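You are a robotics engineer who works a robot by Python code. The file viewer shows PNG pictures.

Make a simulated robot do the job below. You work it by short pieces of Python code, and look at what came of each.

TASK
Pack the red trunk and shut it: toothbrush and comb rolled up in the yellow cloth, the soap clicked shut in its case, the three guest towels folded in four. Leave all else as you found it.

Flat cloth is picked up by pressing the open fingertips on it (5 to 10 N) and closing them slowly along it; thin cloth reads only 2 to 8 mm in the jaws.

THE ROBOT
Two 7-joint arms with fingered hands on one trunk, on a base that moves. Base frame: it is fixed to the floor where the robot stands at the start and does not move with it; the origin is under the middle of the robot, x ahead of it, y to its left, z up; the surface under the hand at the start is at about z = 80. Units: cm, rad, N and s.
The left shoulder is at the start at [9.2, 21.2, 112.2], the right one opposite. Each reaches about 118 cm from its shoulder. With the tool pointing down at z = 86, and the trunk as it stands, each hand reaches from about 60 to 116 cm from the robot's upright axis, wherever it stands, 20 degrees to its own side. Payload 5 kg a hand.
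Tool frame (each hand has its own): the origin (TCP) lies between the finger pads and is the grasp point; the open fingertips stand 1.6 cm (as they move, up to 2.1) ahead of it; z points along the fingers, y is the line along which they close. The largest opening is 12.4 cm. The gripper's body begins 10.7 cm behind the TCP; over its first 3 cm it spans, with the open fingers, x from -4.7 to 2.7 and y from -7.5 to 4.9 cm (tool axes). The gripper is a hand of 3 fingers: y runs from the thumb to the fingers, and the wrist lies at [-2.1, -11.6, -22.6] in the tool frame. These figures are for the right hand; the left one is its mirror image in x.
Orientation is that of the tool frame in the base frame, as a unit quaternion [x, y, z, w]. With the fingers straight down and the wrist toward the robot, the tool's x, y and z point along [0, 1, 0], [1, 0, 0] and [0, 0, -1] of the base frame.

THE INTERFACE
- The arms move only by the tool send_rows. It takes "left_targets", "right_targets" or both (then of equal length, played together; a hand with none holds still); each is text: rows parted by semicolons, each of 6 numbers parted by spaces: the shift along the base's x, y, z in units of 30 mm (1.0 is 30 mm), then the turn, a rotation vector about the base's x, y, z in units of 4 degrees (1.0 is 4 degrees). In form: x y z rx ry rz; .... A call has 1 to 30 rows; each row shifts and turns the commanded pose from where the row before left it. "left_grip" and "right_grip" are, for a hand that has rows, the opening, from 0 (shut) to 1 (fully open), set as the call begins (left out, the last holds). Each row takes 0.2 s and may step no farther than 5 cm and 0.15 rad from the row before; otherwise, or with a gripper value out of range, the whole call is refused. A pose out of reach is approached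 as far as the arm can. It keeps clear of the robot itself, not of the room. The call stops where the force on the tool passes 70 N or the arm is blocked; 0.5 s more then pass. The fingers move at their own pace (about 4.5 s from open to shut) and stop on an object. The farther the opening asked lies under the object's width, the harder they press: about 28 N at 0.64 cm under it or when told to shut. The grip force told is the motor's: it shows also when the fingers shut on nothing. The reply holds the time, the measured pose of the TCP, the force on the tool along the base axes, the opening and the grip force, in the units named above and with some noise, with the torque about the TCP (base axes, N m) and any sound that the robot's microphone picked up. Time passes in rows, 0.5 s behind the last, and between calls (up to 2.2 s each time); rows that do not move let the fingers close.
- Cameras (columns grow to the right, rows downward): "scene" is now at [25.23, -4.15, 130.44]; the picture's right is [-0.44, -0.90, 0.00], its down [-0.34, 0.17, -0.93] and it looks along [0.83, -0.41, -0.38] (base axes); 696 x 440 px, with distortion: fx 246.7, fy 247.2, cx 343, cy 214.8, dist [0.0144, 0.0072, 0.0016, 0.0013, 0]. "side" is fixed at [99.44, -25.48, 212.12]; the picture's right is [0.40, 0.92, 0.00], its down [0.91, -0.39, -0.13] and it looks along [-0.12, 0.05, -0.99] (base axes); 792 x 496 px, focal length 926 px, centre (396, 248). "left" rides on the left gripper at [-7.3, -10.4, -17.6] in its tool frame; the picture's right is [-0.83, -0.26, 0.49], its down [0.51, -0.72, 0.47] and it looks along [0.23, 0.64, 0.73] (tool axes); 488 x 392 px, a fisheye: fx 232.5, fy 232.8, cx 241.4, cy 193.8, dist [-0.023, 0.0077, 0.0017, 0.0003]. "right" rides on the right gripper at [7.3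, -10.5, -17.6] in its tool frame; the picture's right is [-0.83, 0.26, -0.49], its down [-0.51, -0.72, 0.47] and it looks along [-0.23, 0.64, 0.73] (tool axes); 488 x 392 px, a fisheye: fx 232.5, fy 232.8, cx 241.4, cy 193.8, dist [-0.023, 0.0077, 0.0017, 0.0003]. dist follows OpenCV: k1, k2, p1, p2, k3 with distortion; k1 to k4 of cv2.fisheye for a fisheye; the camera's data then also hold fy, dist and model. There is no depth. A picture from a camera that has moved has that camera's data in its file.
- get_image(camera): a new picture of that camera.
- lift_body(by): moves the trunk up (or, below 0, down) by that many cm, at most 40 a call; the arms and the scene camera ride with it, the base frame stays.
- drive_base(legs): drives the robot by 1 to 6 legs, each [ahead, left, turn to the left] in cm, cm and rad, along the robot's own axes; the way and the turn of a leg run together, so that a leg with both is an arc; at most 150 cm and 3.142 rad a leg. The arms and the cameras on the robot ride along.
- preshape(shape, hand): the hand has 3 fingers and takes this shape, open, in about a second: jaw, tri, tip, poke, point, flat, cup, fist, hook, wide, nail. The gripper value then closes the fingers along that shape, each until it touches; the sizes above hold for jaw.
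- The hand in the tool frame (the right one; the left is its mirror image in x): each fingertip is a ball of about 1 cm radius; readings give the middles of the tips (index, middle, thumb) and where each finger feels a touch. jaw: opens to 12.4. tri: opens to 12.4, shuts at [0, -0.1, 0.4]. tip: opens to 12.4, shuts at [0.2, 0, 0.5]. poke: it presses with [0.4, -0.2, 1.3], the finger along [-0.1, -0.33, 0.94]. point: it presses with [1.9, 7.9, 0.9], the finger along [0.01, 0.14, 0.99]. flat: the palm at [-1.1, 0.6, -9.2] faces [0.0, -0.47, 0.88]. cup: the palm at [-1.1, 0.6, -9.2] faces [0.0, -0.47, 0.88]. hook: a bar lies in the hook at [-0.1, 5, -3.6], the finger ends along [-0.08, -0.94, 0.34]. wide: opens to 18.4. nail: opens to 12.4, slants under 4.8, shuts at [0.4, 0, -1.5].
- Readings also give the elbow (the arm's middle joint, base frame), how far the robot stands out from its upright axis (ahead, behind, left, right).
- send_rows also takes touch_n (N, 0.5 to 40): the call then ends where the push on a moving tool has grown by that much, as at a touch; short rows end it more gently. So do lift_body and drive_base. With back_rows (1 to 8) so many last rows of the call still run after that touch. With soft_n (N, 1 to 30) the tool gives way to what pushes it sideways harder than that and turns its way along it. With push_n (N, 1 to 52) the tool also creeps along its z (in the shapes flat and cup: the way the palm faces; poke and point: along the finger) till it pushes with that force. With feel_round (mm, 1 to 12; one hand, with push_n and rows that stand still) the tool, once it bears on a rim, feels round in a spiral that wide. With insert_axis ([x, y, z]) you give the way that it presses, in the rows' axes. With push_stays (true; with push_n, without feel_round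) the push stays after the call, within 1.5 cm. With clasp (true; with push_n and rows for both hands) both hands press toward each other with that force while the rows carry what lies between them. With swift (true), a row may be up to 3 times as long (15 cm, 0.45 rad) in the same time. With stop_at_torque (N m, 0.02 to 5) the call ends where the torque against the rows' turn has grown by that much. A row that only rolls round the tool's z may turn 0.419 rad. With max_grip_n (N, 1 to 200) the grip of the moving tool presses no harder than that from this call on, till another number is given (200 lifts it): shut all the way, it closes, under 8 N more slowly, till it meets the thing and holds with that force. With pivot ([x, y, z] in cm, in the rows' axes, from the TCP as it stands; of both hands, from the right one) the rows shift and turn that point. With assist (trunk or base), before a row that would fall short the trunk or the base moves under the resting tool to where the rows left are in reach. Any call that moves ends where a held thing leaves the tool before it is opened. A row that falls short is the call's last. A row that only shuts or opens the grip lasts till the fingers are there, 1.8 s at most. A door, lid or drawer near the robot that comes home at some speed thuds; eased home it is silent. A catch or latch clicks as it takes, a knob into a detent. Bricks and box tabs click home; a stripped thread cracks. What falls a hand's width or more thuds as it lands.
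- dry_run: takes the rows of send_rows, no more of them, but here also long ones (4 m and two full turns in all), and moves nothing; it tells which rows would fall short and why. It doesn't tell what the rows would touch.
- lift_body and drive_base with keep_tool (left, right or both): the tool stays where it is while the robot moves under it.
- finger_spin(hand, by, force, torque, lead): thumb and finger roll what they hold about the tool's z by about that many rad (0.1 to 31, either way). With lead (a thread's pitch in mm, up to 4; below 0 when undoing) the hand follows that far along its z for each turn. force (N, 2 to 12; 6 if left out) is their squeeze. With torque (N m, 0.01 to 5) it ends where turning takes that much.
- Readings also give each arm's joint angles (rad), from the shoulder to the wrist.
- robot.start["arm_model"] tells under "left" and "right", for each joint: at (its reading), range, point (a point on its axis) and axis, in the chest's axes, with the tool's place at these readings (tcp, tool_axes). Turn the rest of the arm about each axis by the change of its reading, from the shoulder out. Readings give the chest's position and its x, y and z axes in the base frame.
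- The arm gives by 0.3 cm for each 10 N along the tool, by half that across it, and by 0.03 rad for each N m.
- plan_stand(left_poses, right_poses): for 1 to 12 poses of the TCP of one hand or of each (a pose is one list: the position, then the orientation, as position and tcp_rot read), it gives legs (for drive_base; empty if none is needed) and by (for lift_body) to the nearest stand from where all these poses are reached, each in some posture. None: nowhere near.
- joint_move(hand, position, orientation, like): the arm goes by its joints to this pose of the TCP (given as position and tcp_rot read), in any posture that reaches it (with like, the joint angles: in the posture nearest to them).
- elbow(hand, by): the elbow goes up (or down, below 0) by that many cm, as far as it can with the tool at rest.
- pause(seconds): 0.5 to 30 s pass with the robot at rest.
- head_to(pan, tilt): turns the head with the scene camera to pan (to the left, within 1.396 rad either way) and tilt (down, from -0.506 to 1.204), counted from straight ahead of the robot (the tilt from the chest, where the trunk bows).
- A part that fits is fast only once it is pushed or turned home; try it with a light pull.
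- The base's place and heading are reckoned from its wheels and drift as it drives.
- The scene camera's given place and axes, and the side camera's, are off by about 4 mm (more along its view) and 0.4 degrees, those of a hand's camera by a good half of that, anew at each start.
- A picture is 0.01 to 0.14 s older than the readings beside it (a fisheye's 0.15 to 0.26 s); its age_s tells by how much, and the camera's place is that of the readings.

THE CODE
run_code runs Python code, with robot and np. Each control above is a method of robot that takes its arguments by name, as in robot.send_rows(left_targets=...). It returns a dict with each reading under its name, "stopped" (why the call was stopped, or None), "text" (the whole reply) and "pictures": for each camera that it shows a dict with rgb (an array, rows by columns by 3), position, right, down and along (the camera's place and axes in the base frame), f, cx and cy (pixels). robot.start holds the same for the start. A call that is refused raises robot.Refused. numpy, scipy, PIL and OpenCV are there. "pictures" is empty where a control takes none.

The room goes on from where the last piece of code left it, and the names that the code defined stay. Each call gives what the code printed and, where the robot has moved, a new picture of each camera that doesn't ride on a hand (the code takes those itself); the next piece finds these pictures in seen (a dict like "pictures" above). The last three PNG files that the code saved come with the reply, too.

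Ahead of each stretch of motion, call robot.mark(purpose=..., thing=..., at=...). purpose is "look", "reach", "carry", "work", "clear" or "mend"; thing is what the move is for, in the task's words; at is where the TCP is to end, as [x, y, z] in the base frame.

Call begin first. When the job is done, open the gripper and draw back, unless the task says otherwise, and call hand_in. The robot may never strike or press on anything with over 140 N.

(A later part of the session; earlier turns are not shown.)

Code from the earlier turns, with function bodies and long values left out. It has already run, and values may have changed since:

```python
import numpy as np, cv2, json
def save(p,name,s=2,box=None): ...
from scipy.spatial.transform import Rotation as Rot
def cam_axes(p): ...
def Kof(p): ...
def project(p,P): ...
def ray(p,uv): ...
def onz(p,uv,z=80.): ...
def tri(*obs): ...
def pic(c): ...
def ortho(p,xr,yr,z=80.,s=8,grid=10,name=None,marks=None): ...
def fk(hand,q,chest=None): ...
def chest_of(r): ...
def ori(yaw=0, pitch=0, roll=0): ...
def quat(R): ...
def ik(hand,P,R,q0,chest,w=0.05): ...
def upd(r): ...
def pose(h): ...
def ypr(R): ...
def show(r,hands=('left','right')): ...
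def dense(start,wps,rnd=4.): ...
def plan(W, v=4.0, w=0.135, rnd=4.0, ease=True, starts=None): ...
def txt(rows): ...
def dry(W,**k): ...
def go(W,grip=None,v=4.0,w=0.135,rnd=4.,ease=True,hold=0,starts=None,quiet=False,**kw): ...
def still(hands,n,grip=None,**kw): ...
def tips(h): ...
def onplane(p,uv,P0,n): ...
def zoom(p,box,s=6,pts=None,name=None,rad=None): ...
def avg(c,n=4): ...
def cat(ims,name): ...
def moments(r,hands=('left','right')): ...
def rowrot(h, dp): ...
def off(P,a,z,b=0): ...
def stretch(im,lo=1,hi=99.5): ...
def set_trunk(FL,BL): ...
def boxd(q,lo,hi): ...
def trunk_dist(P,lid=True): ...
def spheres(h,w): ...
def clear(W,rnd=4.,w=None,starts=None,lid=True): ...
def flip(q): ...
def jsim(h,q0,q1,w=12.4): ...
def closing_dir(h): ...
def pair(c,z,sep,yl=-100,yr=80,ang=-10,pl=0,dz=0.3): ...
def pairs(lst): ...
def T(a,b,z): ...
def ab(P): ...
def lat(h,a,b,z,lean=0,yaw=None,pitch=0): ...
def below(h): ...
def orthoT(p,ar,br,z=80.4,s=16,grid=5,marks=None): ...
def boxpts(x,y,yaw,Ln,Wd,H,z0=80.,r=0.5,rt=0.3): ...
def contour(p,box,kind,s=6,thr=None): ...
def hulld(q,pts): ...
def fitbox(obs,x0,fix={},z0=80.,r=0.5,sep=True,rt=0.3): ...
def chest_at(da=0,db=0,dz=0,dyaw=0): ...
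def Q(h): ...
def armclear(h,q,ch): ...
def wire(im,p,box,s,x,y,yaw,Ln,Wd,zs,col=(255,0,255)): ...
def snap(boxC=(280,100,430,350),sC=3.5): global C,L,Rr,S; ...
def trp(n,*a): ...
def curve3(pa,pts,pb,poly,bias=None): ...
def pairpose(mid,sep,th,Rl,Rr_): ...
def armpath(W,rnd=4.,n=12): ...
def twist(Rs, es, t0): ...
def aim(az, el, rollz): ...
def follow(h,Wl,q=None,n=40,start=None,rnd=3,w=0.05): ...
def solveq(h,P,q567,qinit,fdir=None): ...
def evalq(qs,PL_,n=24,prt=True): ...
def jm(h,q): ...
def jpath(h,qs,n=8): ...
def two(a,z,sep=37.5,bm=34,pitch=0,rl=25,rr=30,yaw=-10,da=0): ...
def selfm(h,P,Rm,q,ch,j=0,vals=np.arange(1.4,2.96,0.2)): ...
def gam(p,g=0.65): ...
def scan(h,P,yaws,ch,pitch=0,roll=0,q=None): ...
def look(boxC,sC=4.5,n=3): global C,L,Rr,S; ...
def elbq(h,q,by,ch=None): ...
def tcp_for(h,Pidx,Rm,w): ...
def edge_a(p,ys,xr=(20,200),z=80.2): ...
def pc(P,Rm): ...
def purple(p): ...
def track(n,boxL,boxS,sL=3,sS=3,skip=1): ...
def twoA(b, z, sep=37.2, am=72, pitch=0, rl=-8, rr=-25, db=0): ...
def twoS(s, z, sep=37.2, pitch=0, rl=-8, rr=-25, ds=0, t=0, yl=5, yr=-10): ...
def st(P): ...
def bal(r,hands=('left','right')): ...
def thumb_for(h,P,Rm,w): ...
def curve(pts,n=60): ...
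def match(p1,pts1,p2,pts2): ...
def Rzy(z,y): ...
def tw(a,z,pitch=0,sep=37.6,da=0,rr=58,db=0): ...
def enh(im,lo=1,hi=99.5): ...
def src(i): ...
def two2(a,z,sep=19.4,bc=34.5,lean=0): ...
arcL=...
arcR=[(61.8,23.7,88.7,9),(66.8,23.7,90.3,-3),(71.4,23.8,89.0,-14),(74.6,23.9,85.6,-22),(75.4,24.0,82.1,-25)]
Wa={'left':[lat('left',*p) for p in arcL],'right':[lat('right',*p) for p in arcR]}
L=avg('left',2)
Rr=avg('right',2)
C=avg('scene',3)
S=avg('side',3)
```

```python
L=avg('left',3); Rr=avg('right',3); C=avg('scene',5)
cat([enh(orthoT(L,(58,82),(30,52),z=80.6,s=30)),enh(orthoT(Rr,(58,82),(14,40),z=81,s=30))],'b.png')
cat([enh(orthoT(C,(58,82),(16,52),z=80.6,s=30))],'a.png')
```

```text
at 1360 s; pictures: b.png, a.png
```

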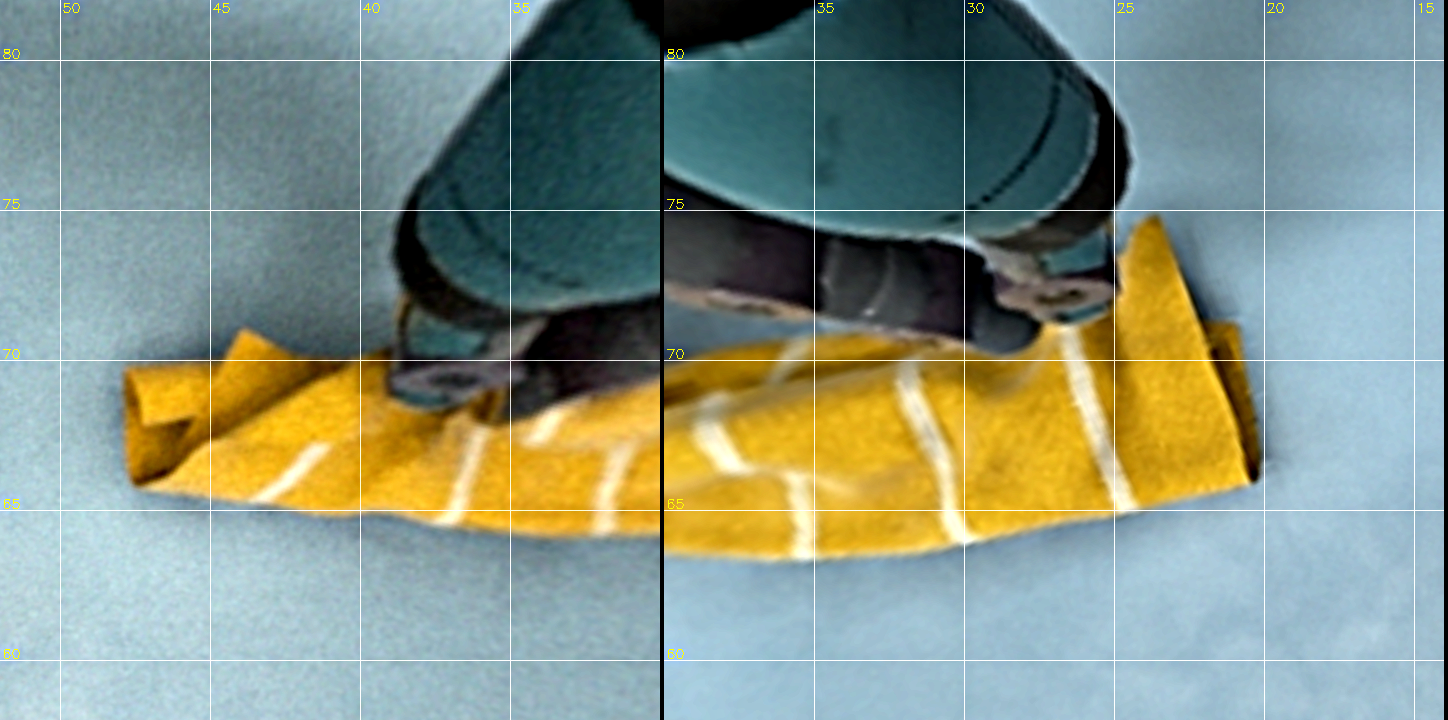

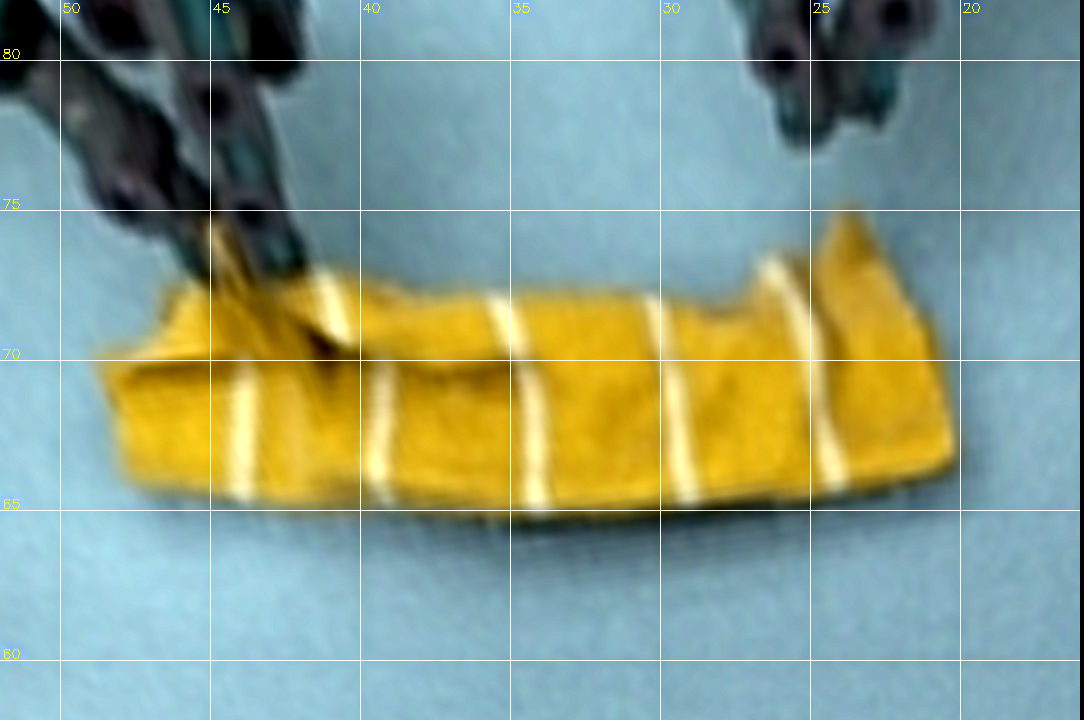

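```python
arcL=[(71.0,40.9,85.3,-19,-93,10),(72.6,41.2,82.3,-22,-92,11)]
Wa={'left':[lat('left',*p) for p in arcL]}
print(clear(Wa,w=0,rnd=1.5),armpath(Wa),follow('left',Wa['left'],n=3).round(2))
robot.mark(purpose='work',thing='yellow cloth, outer turn',at=T(72.6,41.2,82.3).tolist())
r=go(Wa,v=0.8,w=0.07,rnd=1.2,hold=1)
L=avg('left',3); Rr=avg('right',3); C=avg('scene',4); S=avg('side',3)
cat([zoom(gam(L),(140,130,400,370),3.2),zoom(gam(Rr),(90,110,350,350),3.2)],'b.png')
cat([zoom(gam(C),(245,225,365,320),7),enh(orthoT(S,(56,82),(16,52),z=82,s=24))],'a.png')
```

```text
{'left': (2.4, 9, 2.0)} {'left': (12.8, np.float64(2.0), 0.0, [49.0, 60.0, 100.0], [1.4, 0.7, -0.8, 1.2, 1.9, -1.6, -1.0])} [[  0.     1.31   0.84  -0.78   1.57   1.85  -1.47  -0.94   0.    45.19  65.29 101.52]
 [  1.     1.34   0.75  -0.8    1.38   1.9   -1.54  -0.97   0.    47.38  62.03 100.52]
 [  2.     1.36   0.7   -0.81   1.24   1.91  -1.57  -1.03   0.    48.62  59.65  99.7 ]]
t 1362.8 stopped: None
  left [78.64, 28.03, 82.29] ypr [-91.7  11.1 -22.1] F [-1.3, 0.5, 1.0] w 0.0 gf 5.6 elb [48.5, 59.6, 99.51]
  > left joints allow a turn about the tool's z of: [1.745, -4.189]
at 1364 s; pictures: scene, side, b.png, a.png
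```

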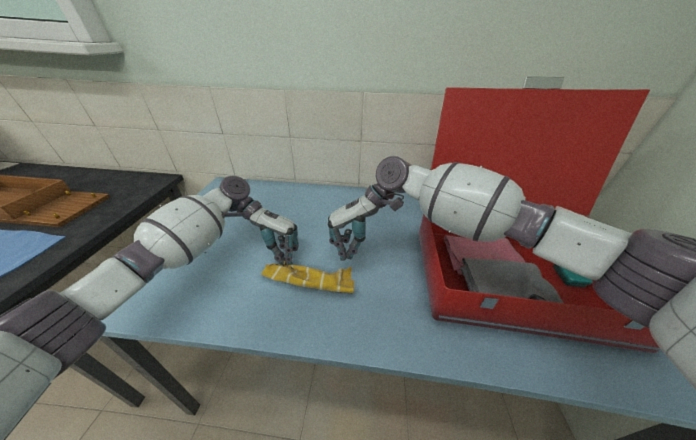

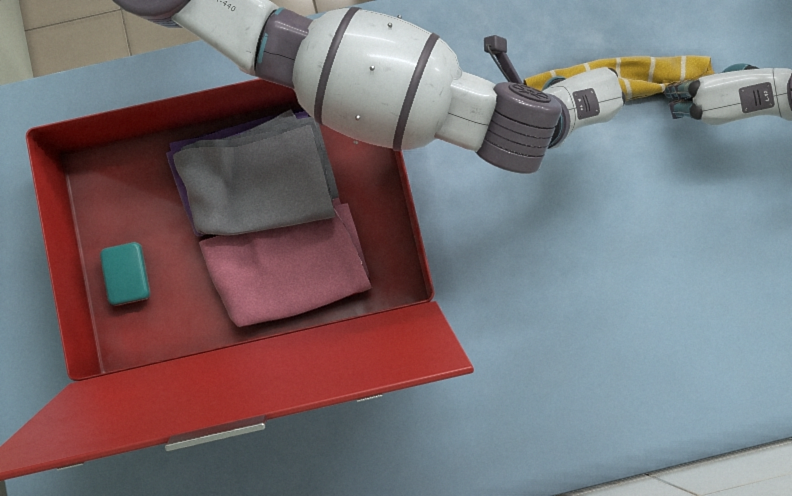

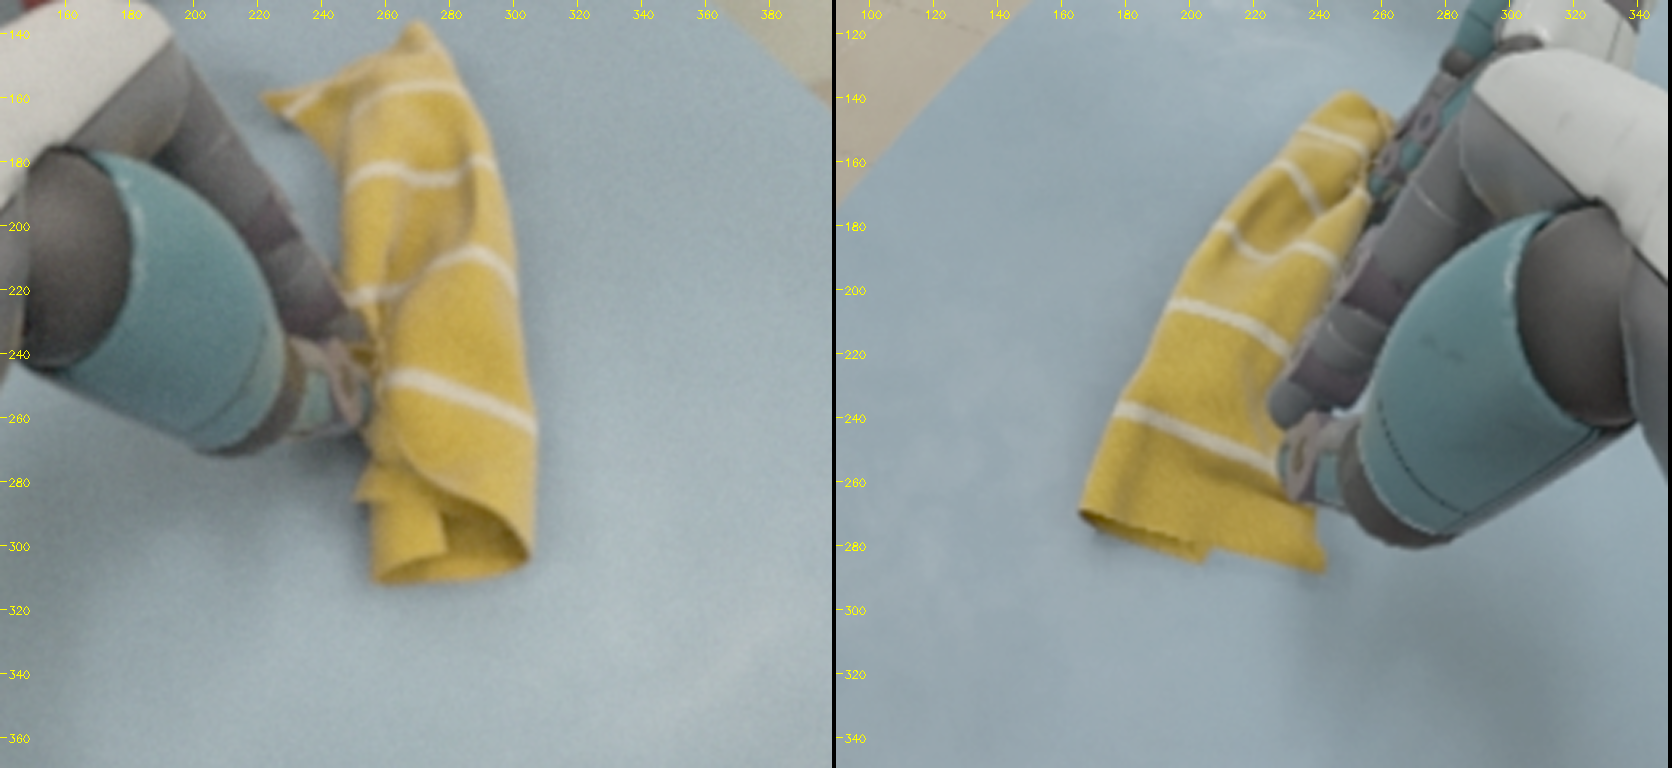

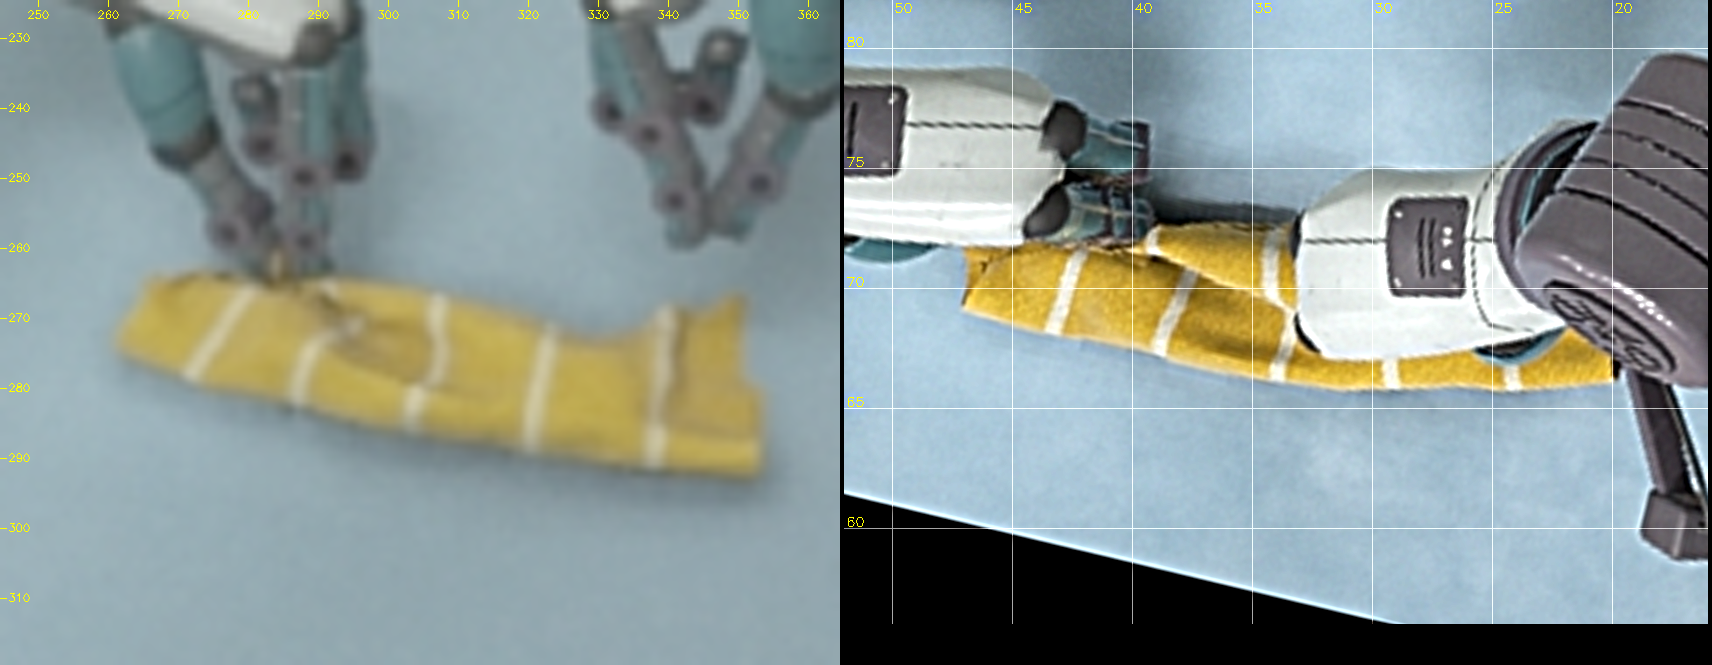

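```python
pL,RL=pose('left')
Wn={'left':[(pL+T(0.8,0,4.5),RL),(T(73.5,44,90),ori(-55,4,-8)),(T(71,45.3,89),ori(-15,0))],
    'right':[(T(71,23.3,90),ori(62,0,9)),(T(70,22.5,90.5),ori(25,0,3)),(T(68.7,21.8,89.3),ori(-15,0))]}
print(clear(Wn,w=7,rnd=2),armpath(Wn)); d=dry(Wn,v=2.5,w=0.12,rnd=2); print(follow('left',Wn['left'],n=5).round(2)); print(follow('right',Wn['right'],n=5).round(2))
for bb in (-20,):
  for zz in (98,85):
    pl=np.r_[T(85,bb+11.5,zz),Rot.from_matrix(ori(-10,0)).as_quat()].tolist(); pr=np.r_[T(85,bb-11.5,zz),Rot.from_matrix(ori(-10,0)).as_quat()].tolist()
    print(robot.plan_stand(left_poses=[pl],right_poses=[pr]))
```

```text
{'left': (1.8, 9, 0.0), 'right': (10.2, 9, 3.0)} {'left': (12.6, np.float64(0.0), 0.0, [40.0, 71.0, 103.0], [1.2, 1.0, -0.8, 2.0, 0.8, -1.3, 0.7]), 'right': (11.2, np.float64(0.0), 0.0, [47.0, -32.0, 110.0], [1.8, 0.5, -1.5, 2.0, 0.7, -1.7, 1.6])}
17 rows: every row is in reach
left fingertips at the last pose, as now bent (base frame): [[78.4, 31.7, 88.4], [78.0, 33.6, 96.0], [76.8, 32.8, 88.5]]
right fingertips at the last pose, as now bent (base frame): [[72.0, 10.0, 88.8], [70.7, 8.4, 95.7], [70.3, 9.5, 89.0]]
[[  0.     1.35   0.7   -0.8    1.24   1.9   -1.57  -1.02   0.    48.51  59.66  99.5 ]
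 [  0.75   1.38   0.7   -0.79   1.25   1.92  -1.6   -0.98   0.    49.22  59.79 100.74]
 [  1.5    1.31   0.85  -0.74   1.53   1.77  -1.32  -0.66   0.    45.01  65.78 101.92]
 [  2.25   1.2    0.97  -0.67   1.85   1.29  -1.11  -0.01   0.    40.05  70.48 102.58]
 [  3.     1.12   0.94  -0.64   2.05   0.76  -1.35   0.66   0.    39.1   69.7  100.19]]
[[  0.     1.78   0.5   -1.4    1.49   1.88  -1.16  -0.6    0.    47.52 -31.89 111.13]
 [  0.75   1.79   0.58  -1.43   1.65   1.69  -1.    -0.28   0.    45.43 -35.19 111.99]
 [  1.5    1.76   0.64  -1.4    1.86   1.22  -0.99   0.36   0.    43.32 -37.39 111.09]
 [  2.25   1.7    0.61  -1.37   2.01   0.78  -1.29   1.01   0.    43.59 -36.02 108.63]
 [  3.     1.66   0.49  -1.37   2.02   0.6   -1.71   1.5    0.    46.14 -31.33 106.34]]
{'stopped': None, 'text': 'legs: [[7.5, 0.0, 0.0]]\nby: -10.0', 'legs': [[7.5, 0.0, 0.0]], 'by': -10.0, 'pictures': {}}
{'stopped': None, 'text': 'legs: [[0.0, 0.0, -0.262]]\nby: -10.0', 'legs': [[0.0, 0.0, -0.262]], 'by': -10.0, 'pictures': {}}
at 1367 s; pictures: scene, side
```

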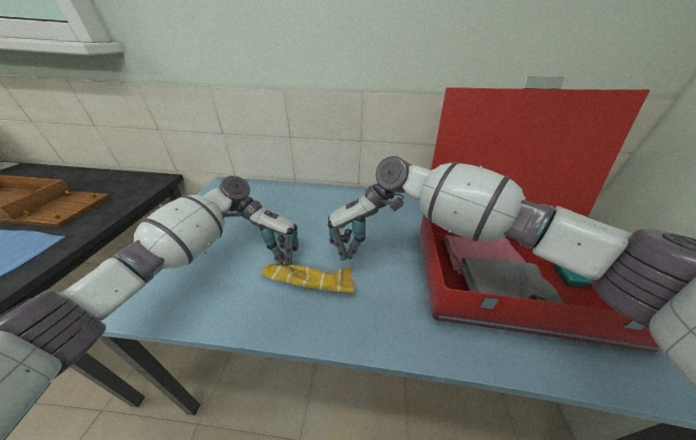

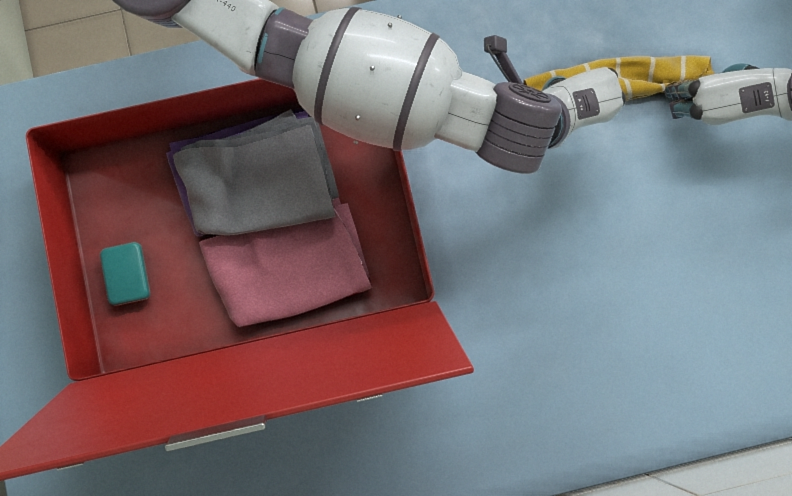

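```python
def camgap(h,Wl,n=12,rnd=2,start=None,q=None):
    F=follow(h,Wl,q=q,n=n,rnd=rnd,start=start); out=[]
    p,Rs=dense(start or pose(h),Wl,rnd)
    for k,i in enumerate(np.linspace(0,len(p)-1,n).astype(int)):
        q=F[k,1:8]; pts=fk(h,q,chest_at())[2]; c=p[i]+Rs[i].as_matrix()@np.array([7.3 if h=='right' else -7.3,-10.5,-17.6])
        X=pts[3]+np.linspace(0,1,40)[:,None]*(pts[5]-pts[3]); out.append(np.linalg.norm(X-c,axis=1).min())
    return np.round(out,1)
Wn={'left':[(pL+T(0.8,0,4.5),RL),(T(73.5,44,90),ori(-58,4,-8)),(T(71,45.5,89.5),ori(-20,0))],
    'right':[(T(71,23.3,90),ori(62,0,9)),(T(70,22.5,90.5),ori(27,0,3)),(T(68.7,21.6,89.8),ori(-8,0))]}
for h in Wn: print(h,camgap(h,Wn[h]))
```

```text
left [ 5.   5.   5.   5.   5.6  7.4  8.9 10.  10.6 10.7 10.7 10.7]
right [ 9.3  9.8 10.2 10.5 10.7 10.7 10.7 10.7 10.7 10.7 10.7 10.7]
at 1367 s; pictures: none, as the robot has not moved
```

```python
Wn={'left':[(pL+T(1.0,0,4.5),ori(-88,11,-17)),(T(73.5,44,90),ori(-56,4,-8)),(T(71,45.5,89.5),ori(-20,0))],
    'right':[(T(71,23.3,90),ori(62,0,9)),(T(70,22.5,90.5),ori(27,0,3)),(T(68.7,21.6,89.8),ori(-8,0))]}
print(camgap('left',Wn['left']))
robot.mark(purpose='clear',thing='yellow cloth',at=T(73.6,41.2,86.8).tolist())
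r=go({'left':[(pL+T(0.4,0,0.2),RL)]},grip={'left':2.6},v=0.15,ease=False,hold=2,quiet=True)
robot.mark(purpose='reach',thing='ends of the yellow roll',at=T(68.7,21.6,82).tolist())
r=go(Wn,grip={'left':7.0,'right':8.0},v=1.8,w=0.11,rnd=2,hold=1)
L=avg('left',3); Rr=avg('right',3); C=avg('scene',4); S=avg('side',4)
cat([zoom(gam(L),(140,150,420,392),3.0),zoom(gam(Rr),(70,150,350,392),3.0)],'b.png')
cat([zoom(gam(C),(245,225,365,320),7),enh(orthoT(S,(56,82),(16,52),z=82,s=24))],'a.png')
```

```text
[ 5.   5.3  5.6  5.8  6.6  8.1  9.3 10.1 10.6 10.7 10.7 10.7]
t 1372.2 stopped: None
  left [77.81, 32.39, 89.52] ypr [-19.8  -0.   -0.4] F [-0.8, 0.2, 0.0] w 6.84 gf 0.2 elb [39.59, 72.1, 105.09]
  right [71.44, 9.35, 89.82] ypr [-8.3 -0.1  0.2] F [0.0, -0.2, -0.8] w 8.38 gf 0.1 elb [46.61, -33.6, 111.88]
  > left joints allow a turn about the tool's z of: [3.665, -2.269]
  > right joints allow a turn about the tool's z of: [1.571, -4.189]
at 1372 s; pictures: scene, side, b.png, a.png
```

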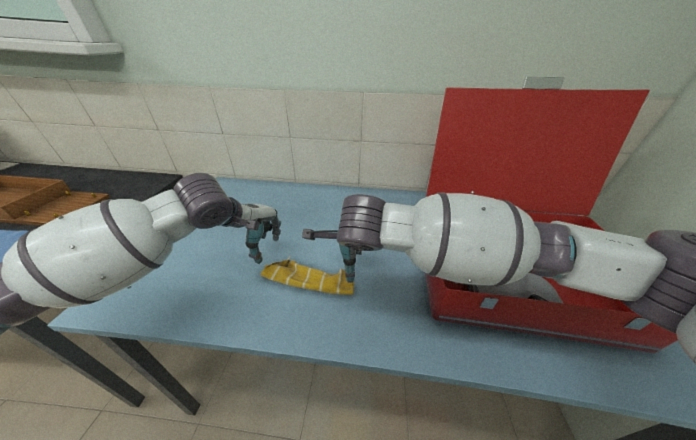

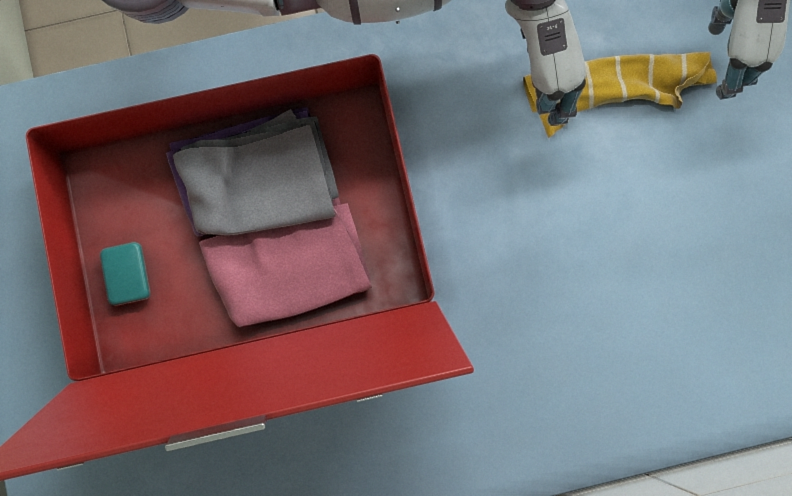

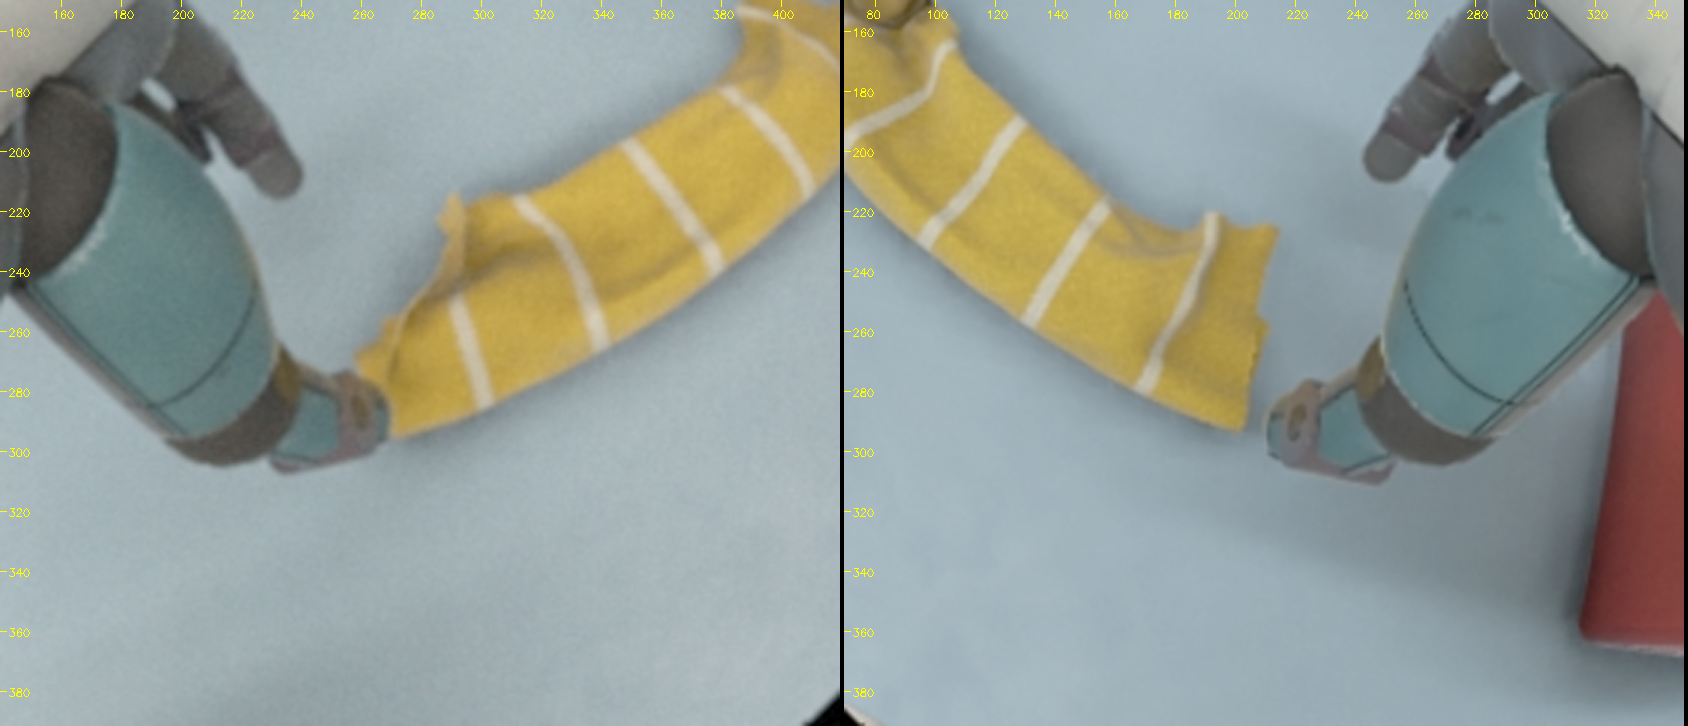

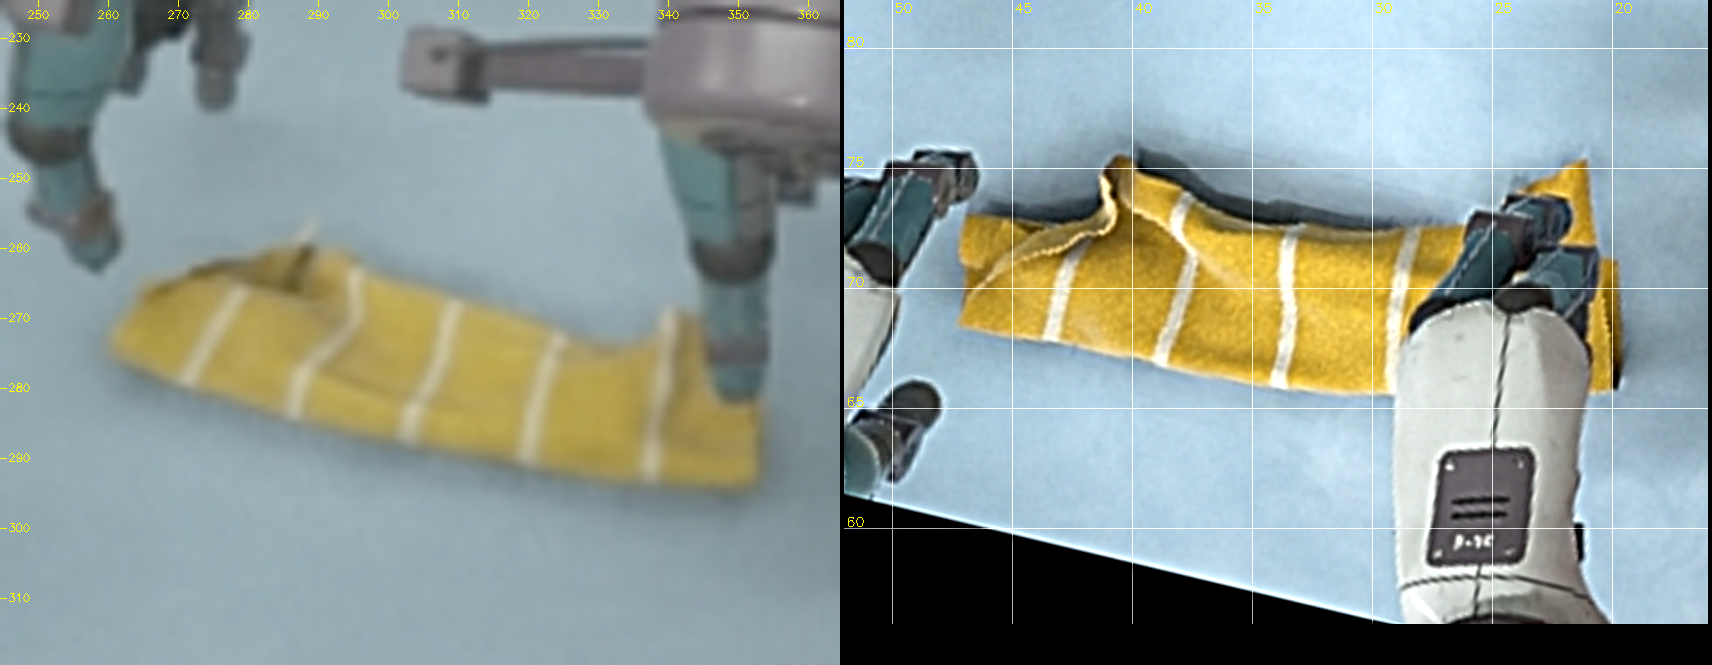

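```python
L=avg('left',4); Rr=avg('right',4)
cat([enh(orthoT(L,(61,79),(30,52),z=80.6,s=38,grid=2)),enh(orthoT(Rr,(61,79),(15,37),z=80.9,s=38,grid=2))],'b.png')
cat([enh(zoom(L,(240,170,420,310),6))],'a.png'); cat([enh(zoom(Rr,(70,160,240,305),6))],'c.png')
```

```text
at 1372 s; pictures: b.png, a.png, c.png
```

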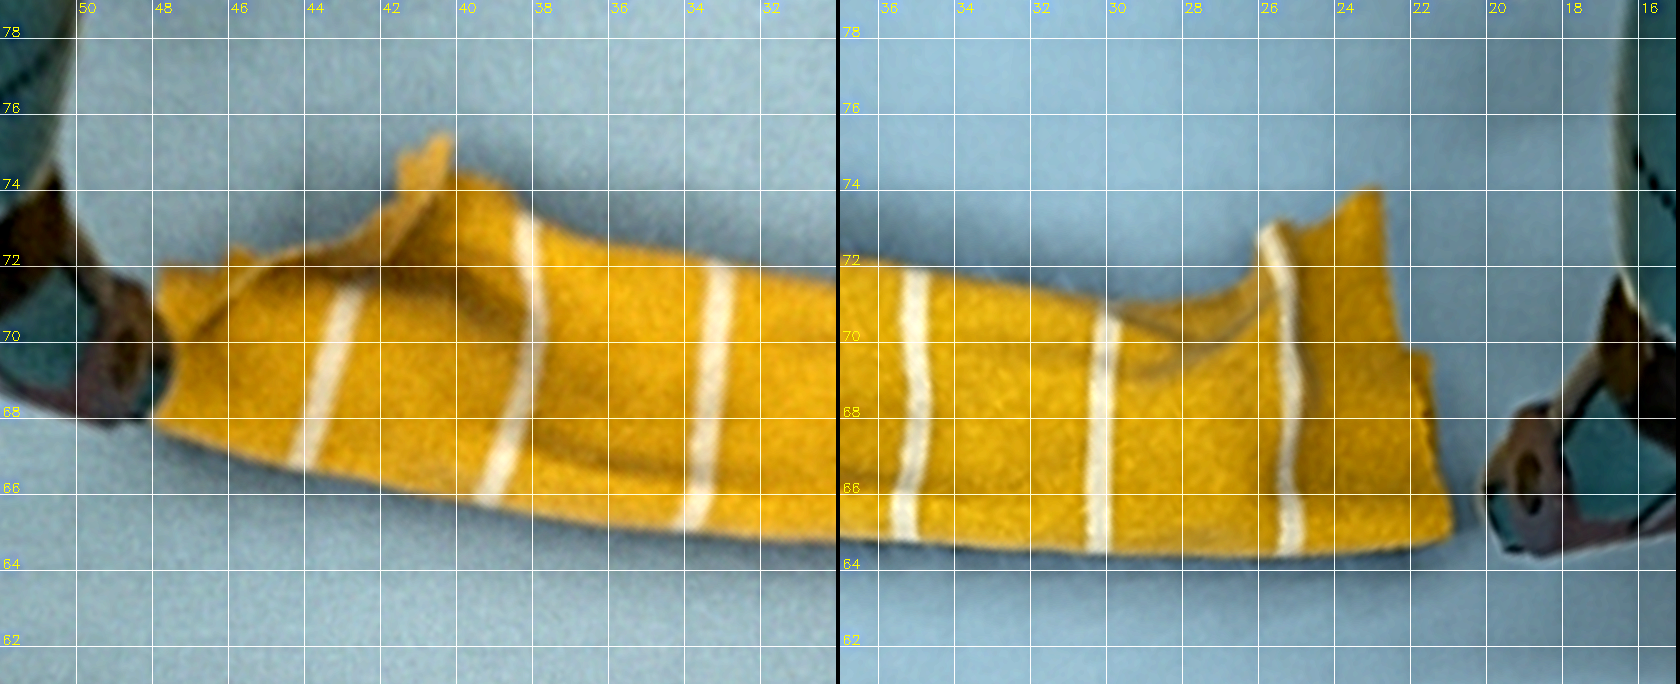

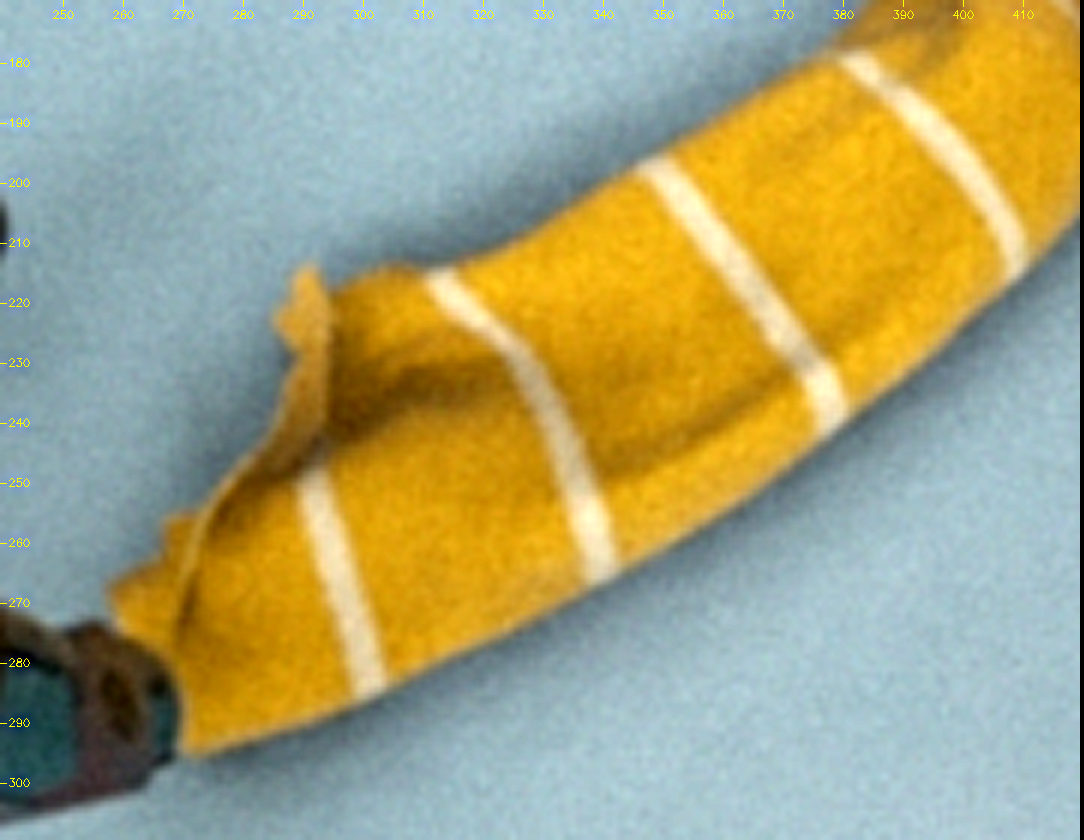

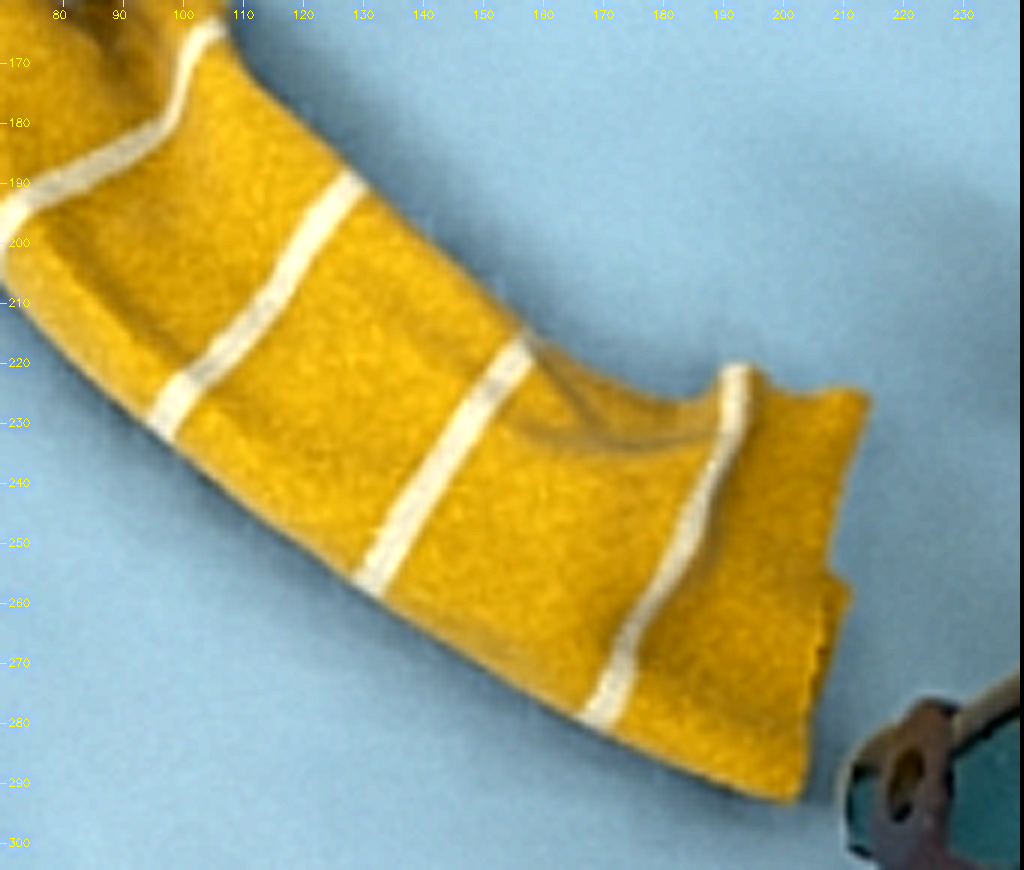

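```python
RLc=ori(-14,0.0); RRc=ori(-6,0.3)
W={'left':[(T(70.0,46.1,84.5),RLc),(T(70.0,46.1,81.95),RLc)],'right':[(T(67.3,22.7,84.8),RRc),(T(67.3,22.7,82.2),RRc)]}
print(clear(W,w=8,rnd=1.5),armpath(W))
cl=W['left'][1][0]+RLc@np.array([-7.3,-10.4,-17.6]); cr=W['right'][1][0]+RRc@np.array([7.3,-10.5,-17.6]); print('cams',np.linalg.norm(cl-cr))
robot.mark(purpose='reach',thing='ends of the yellow roll',at=T(67.3,22.7,81.9).tolist())
r=go(W,grip={'left':6.2,'right':7.2},v=1.1,w=0.05,rnd=1.5,hold=1)
M0={h:np.array(r[h+'_moment']) for h in ('left','right')}; F0={h:np.array(r[h+'_wrist_force']) for h in ('left','right')}
print(r['left_touch'] if 'left_touch' in r else None, r.get('right_touch'))
L=avg('left',3); Rr=avg('right',3); C=avg('scene',3)
tl=tips('left'); tr=tips('right'); print([(ab(x),x[2].round(1)) for x in tl],[(ab(x),x[2].round(1)) for x in tr])
cat([orthoT(L,(61,79),(34,52),z=80.6,s=38,grid=2,marks=[ab(tl[0]),ab(tl[2])]),orthoT(Rr,(61,79),(15,33),z=80.9,s=38,grid=2,marks=[ab(tr[0]),ab(tr[2])])],'b.png')
zoom(gam(C),(235,215,375,320),7,name='a.png')
```

```text
{'left': (2.9, 9, 2.0), 'right': (3.1, 9, 2.0)} {'left': (16.9, np.float64(2.0), 0.0, [38.0, 72.0, 103.0], [1.1, 1.0, -0.8, 2.0, 0.7, -1.2, 0.8]), 'right': (8.2, np.float64(2.0), 0.0, [46.0, -33.0, 108.0], [1.7, 0.5, -1.6, 2.0, 0.6, -1.5, 1.5])}
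cams 10.699848350745597
t 1374.5 stopped: None
  left [76.92, 33.25, 81.96] ypr [-14.3   0.3   0.5] F [-0.8, 0.6, -0.2] w 6.18 gf 0.0 elb [37.78, 72.11, 102.69]
  right [70.14, 10.65, 82.17] ypr [-6.1  0.1 -0.1] F [-0.3, 0.0, -0.9] w 7.19 gf 0.0 elb [45.99, -32.59, 108.19]
  > left joints allow a turn about the tool's z of: [3.665, -2.094]
  > right joints allow a turn about the tool's z of: [1.571, -4.189]
None None
[(array([74. , 45.8]), np.float64(81.5)), (array([69.6, 47.4]), np.float64(87.6)), (array([65.8, 46.4]), np.float64(81.5))] [(array([71.8, 22.9]), np.float64(81.6)), (array([66.9, 21.4]), np.float64(87.9)), (array([62.6, 22.4]), np.float64(81.8))]
at 1375 s; pictures: scene, side, b.png, a.png
```

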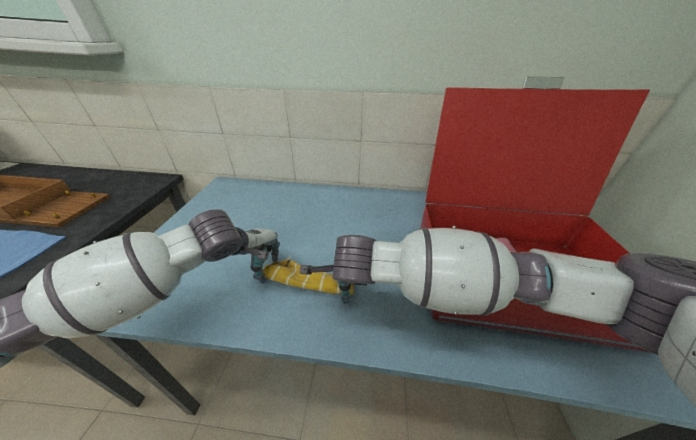

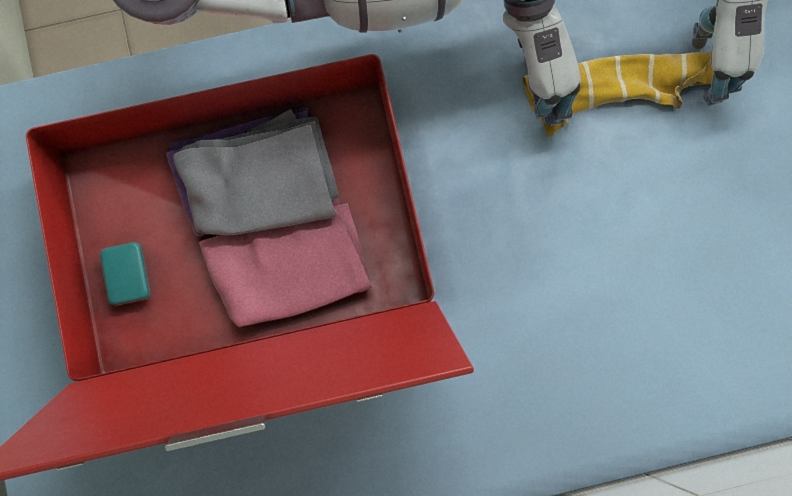

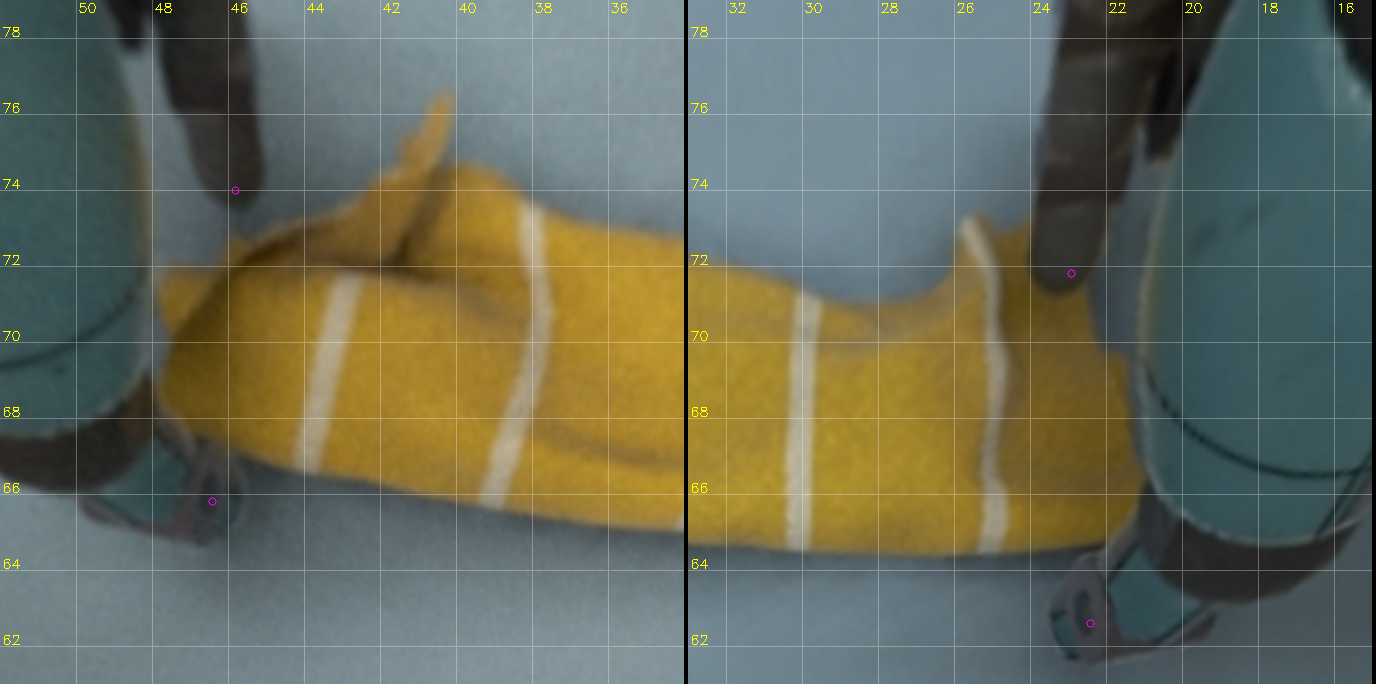

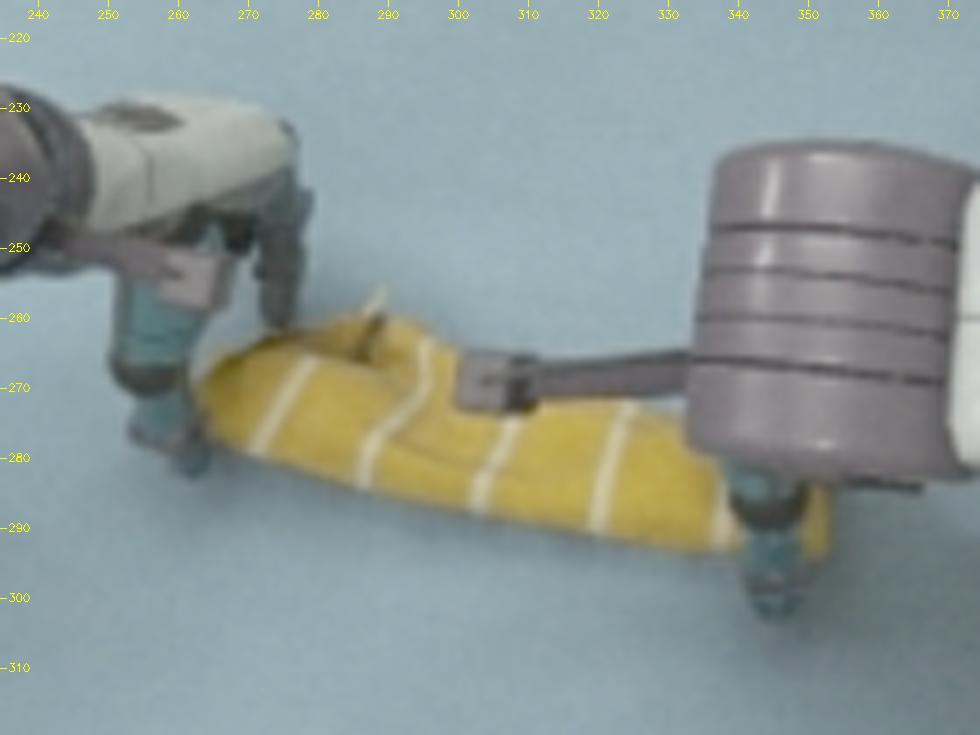

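```python
W={'left':[(T(69.9,46.0,81.6),RLc)],'right':[(T(67.3,22.7,81.9),RRc)]}
r=go(W,v=0.5,quiet=True)
r=still(('left','right'),4,push_n=4); bal(r)
r=still(('left','right'),20,grip={'left':0,'right':0},push_n=4,max_grip_n=7.5); print(r['left_fingertips'],r['right_fingertips'])
L=avg('left',2); Rr=avg('right',2); C=avg('scene',3); S=avg('side',3)
cat([zoom(gam(L),(190,130,420,340),3.6),zoom(gam(Rr),(70,130,300,340),3.6)],'b.png')
cat([zoom(gam(C),(245,225,365,320),7),enh(orthoT(S,(56,82),(16,52),z=82,s=24))],'a.png')
```

```text
t 1376.2 stopped: None
  left [76.88, 33.2, 81.44] ypr [-13.8   0.1  -0.1] F [-0.7, 0.8, 3.8] w 6.15 gf 0.0 elb [37.69, 72.0, 102.41]
  right [70.23, 10.69, 81.8] ypr [-6.2  0.4 -0.1] F [0.8, -0.2, 4.5] w 7.19 gf 0.0 elb [45.89, -32.51, 107.89]
  > left_mean force: [-0.87, 0.52, 2.54]
  > left_touch: [[-0.43, 4.4, 1.59], -, [-0.49, -4.74, 1.65]]
  > right_mean force: [0.53, -0.26, 2.37]
  > right_touch: [-, -, [0.52, -5.24, 1.58]]
  > left joints allow a turn about the tool's z of: [3.665, -2.094]
  > right joints allow a turn about the tool's z of: [1.571, -4.189]
  load at tool y: {'left': 2.2, 'right': -6.0}
t 1383.6 stopped: None
  left [76.77, 33.14, 81.52] ypr [-13.8  -0.2  -0.1] F [-2.2, 0.1, 4.0] w 0.0 gf 7.3 elb [37.81, 71.91, 102.41]
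  right [70.23, 10.72, 81.86] ypr [-6.2  0.6  0.1] F [0.0, -0.2, 4.6] w 0.0 gf 6.9 elb [45.81, -32.6, 107.71]
  > left_mean force: [-2.22, 0.15, 4.17]
  > left_touch: [-, -, [-0.43, -1.8, 1.72]]
  > right_mean force: [-0.34, 0.15, 3.84]
  > right_touch: [-, -, [0.31, -1.9, 1.75]]
  > left joints allow a turn about the tool's z of: [3.665, -2.094]
  > right joints allow a turn about the tool's z of: [1.571, -4.189]
[[-0.27, 0.65, 0.59], [1.28, -0.26, -7.13], [-0.03, -1.27, 0.5]] [[0.43, 0.52, 0.51], [-1.22, -0.28, -7.12], [-0.08, -1.42, 0.37]]
at 1384 s; pictures: scene, side, b.png, a.png
```

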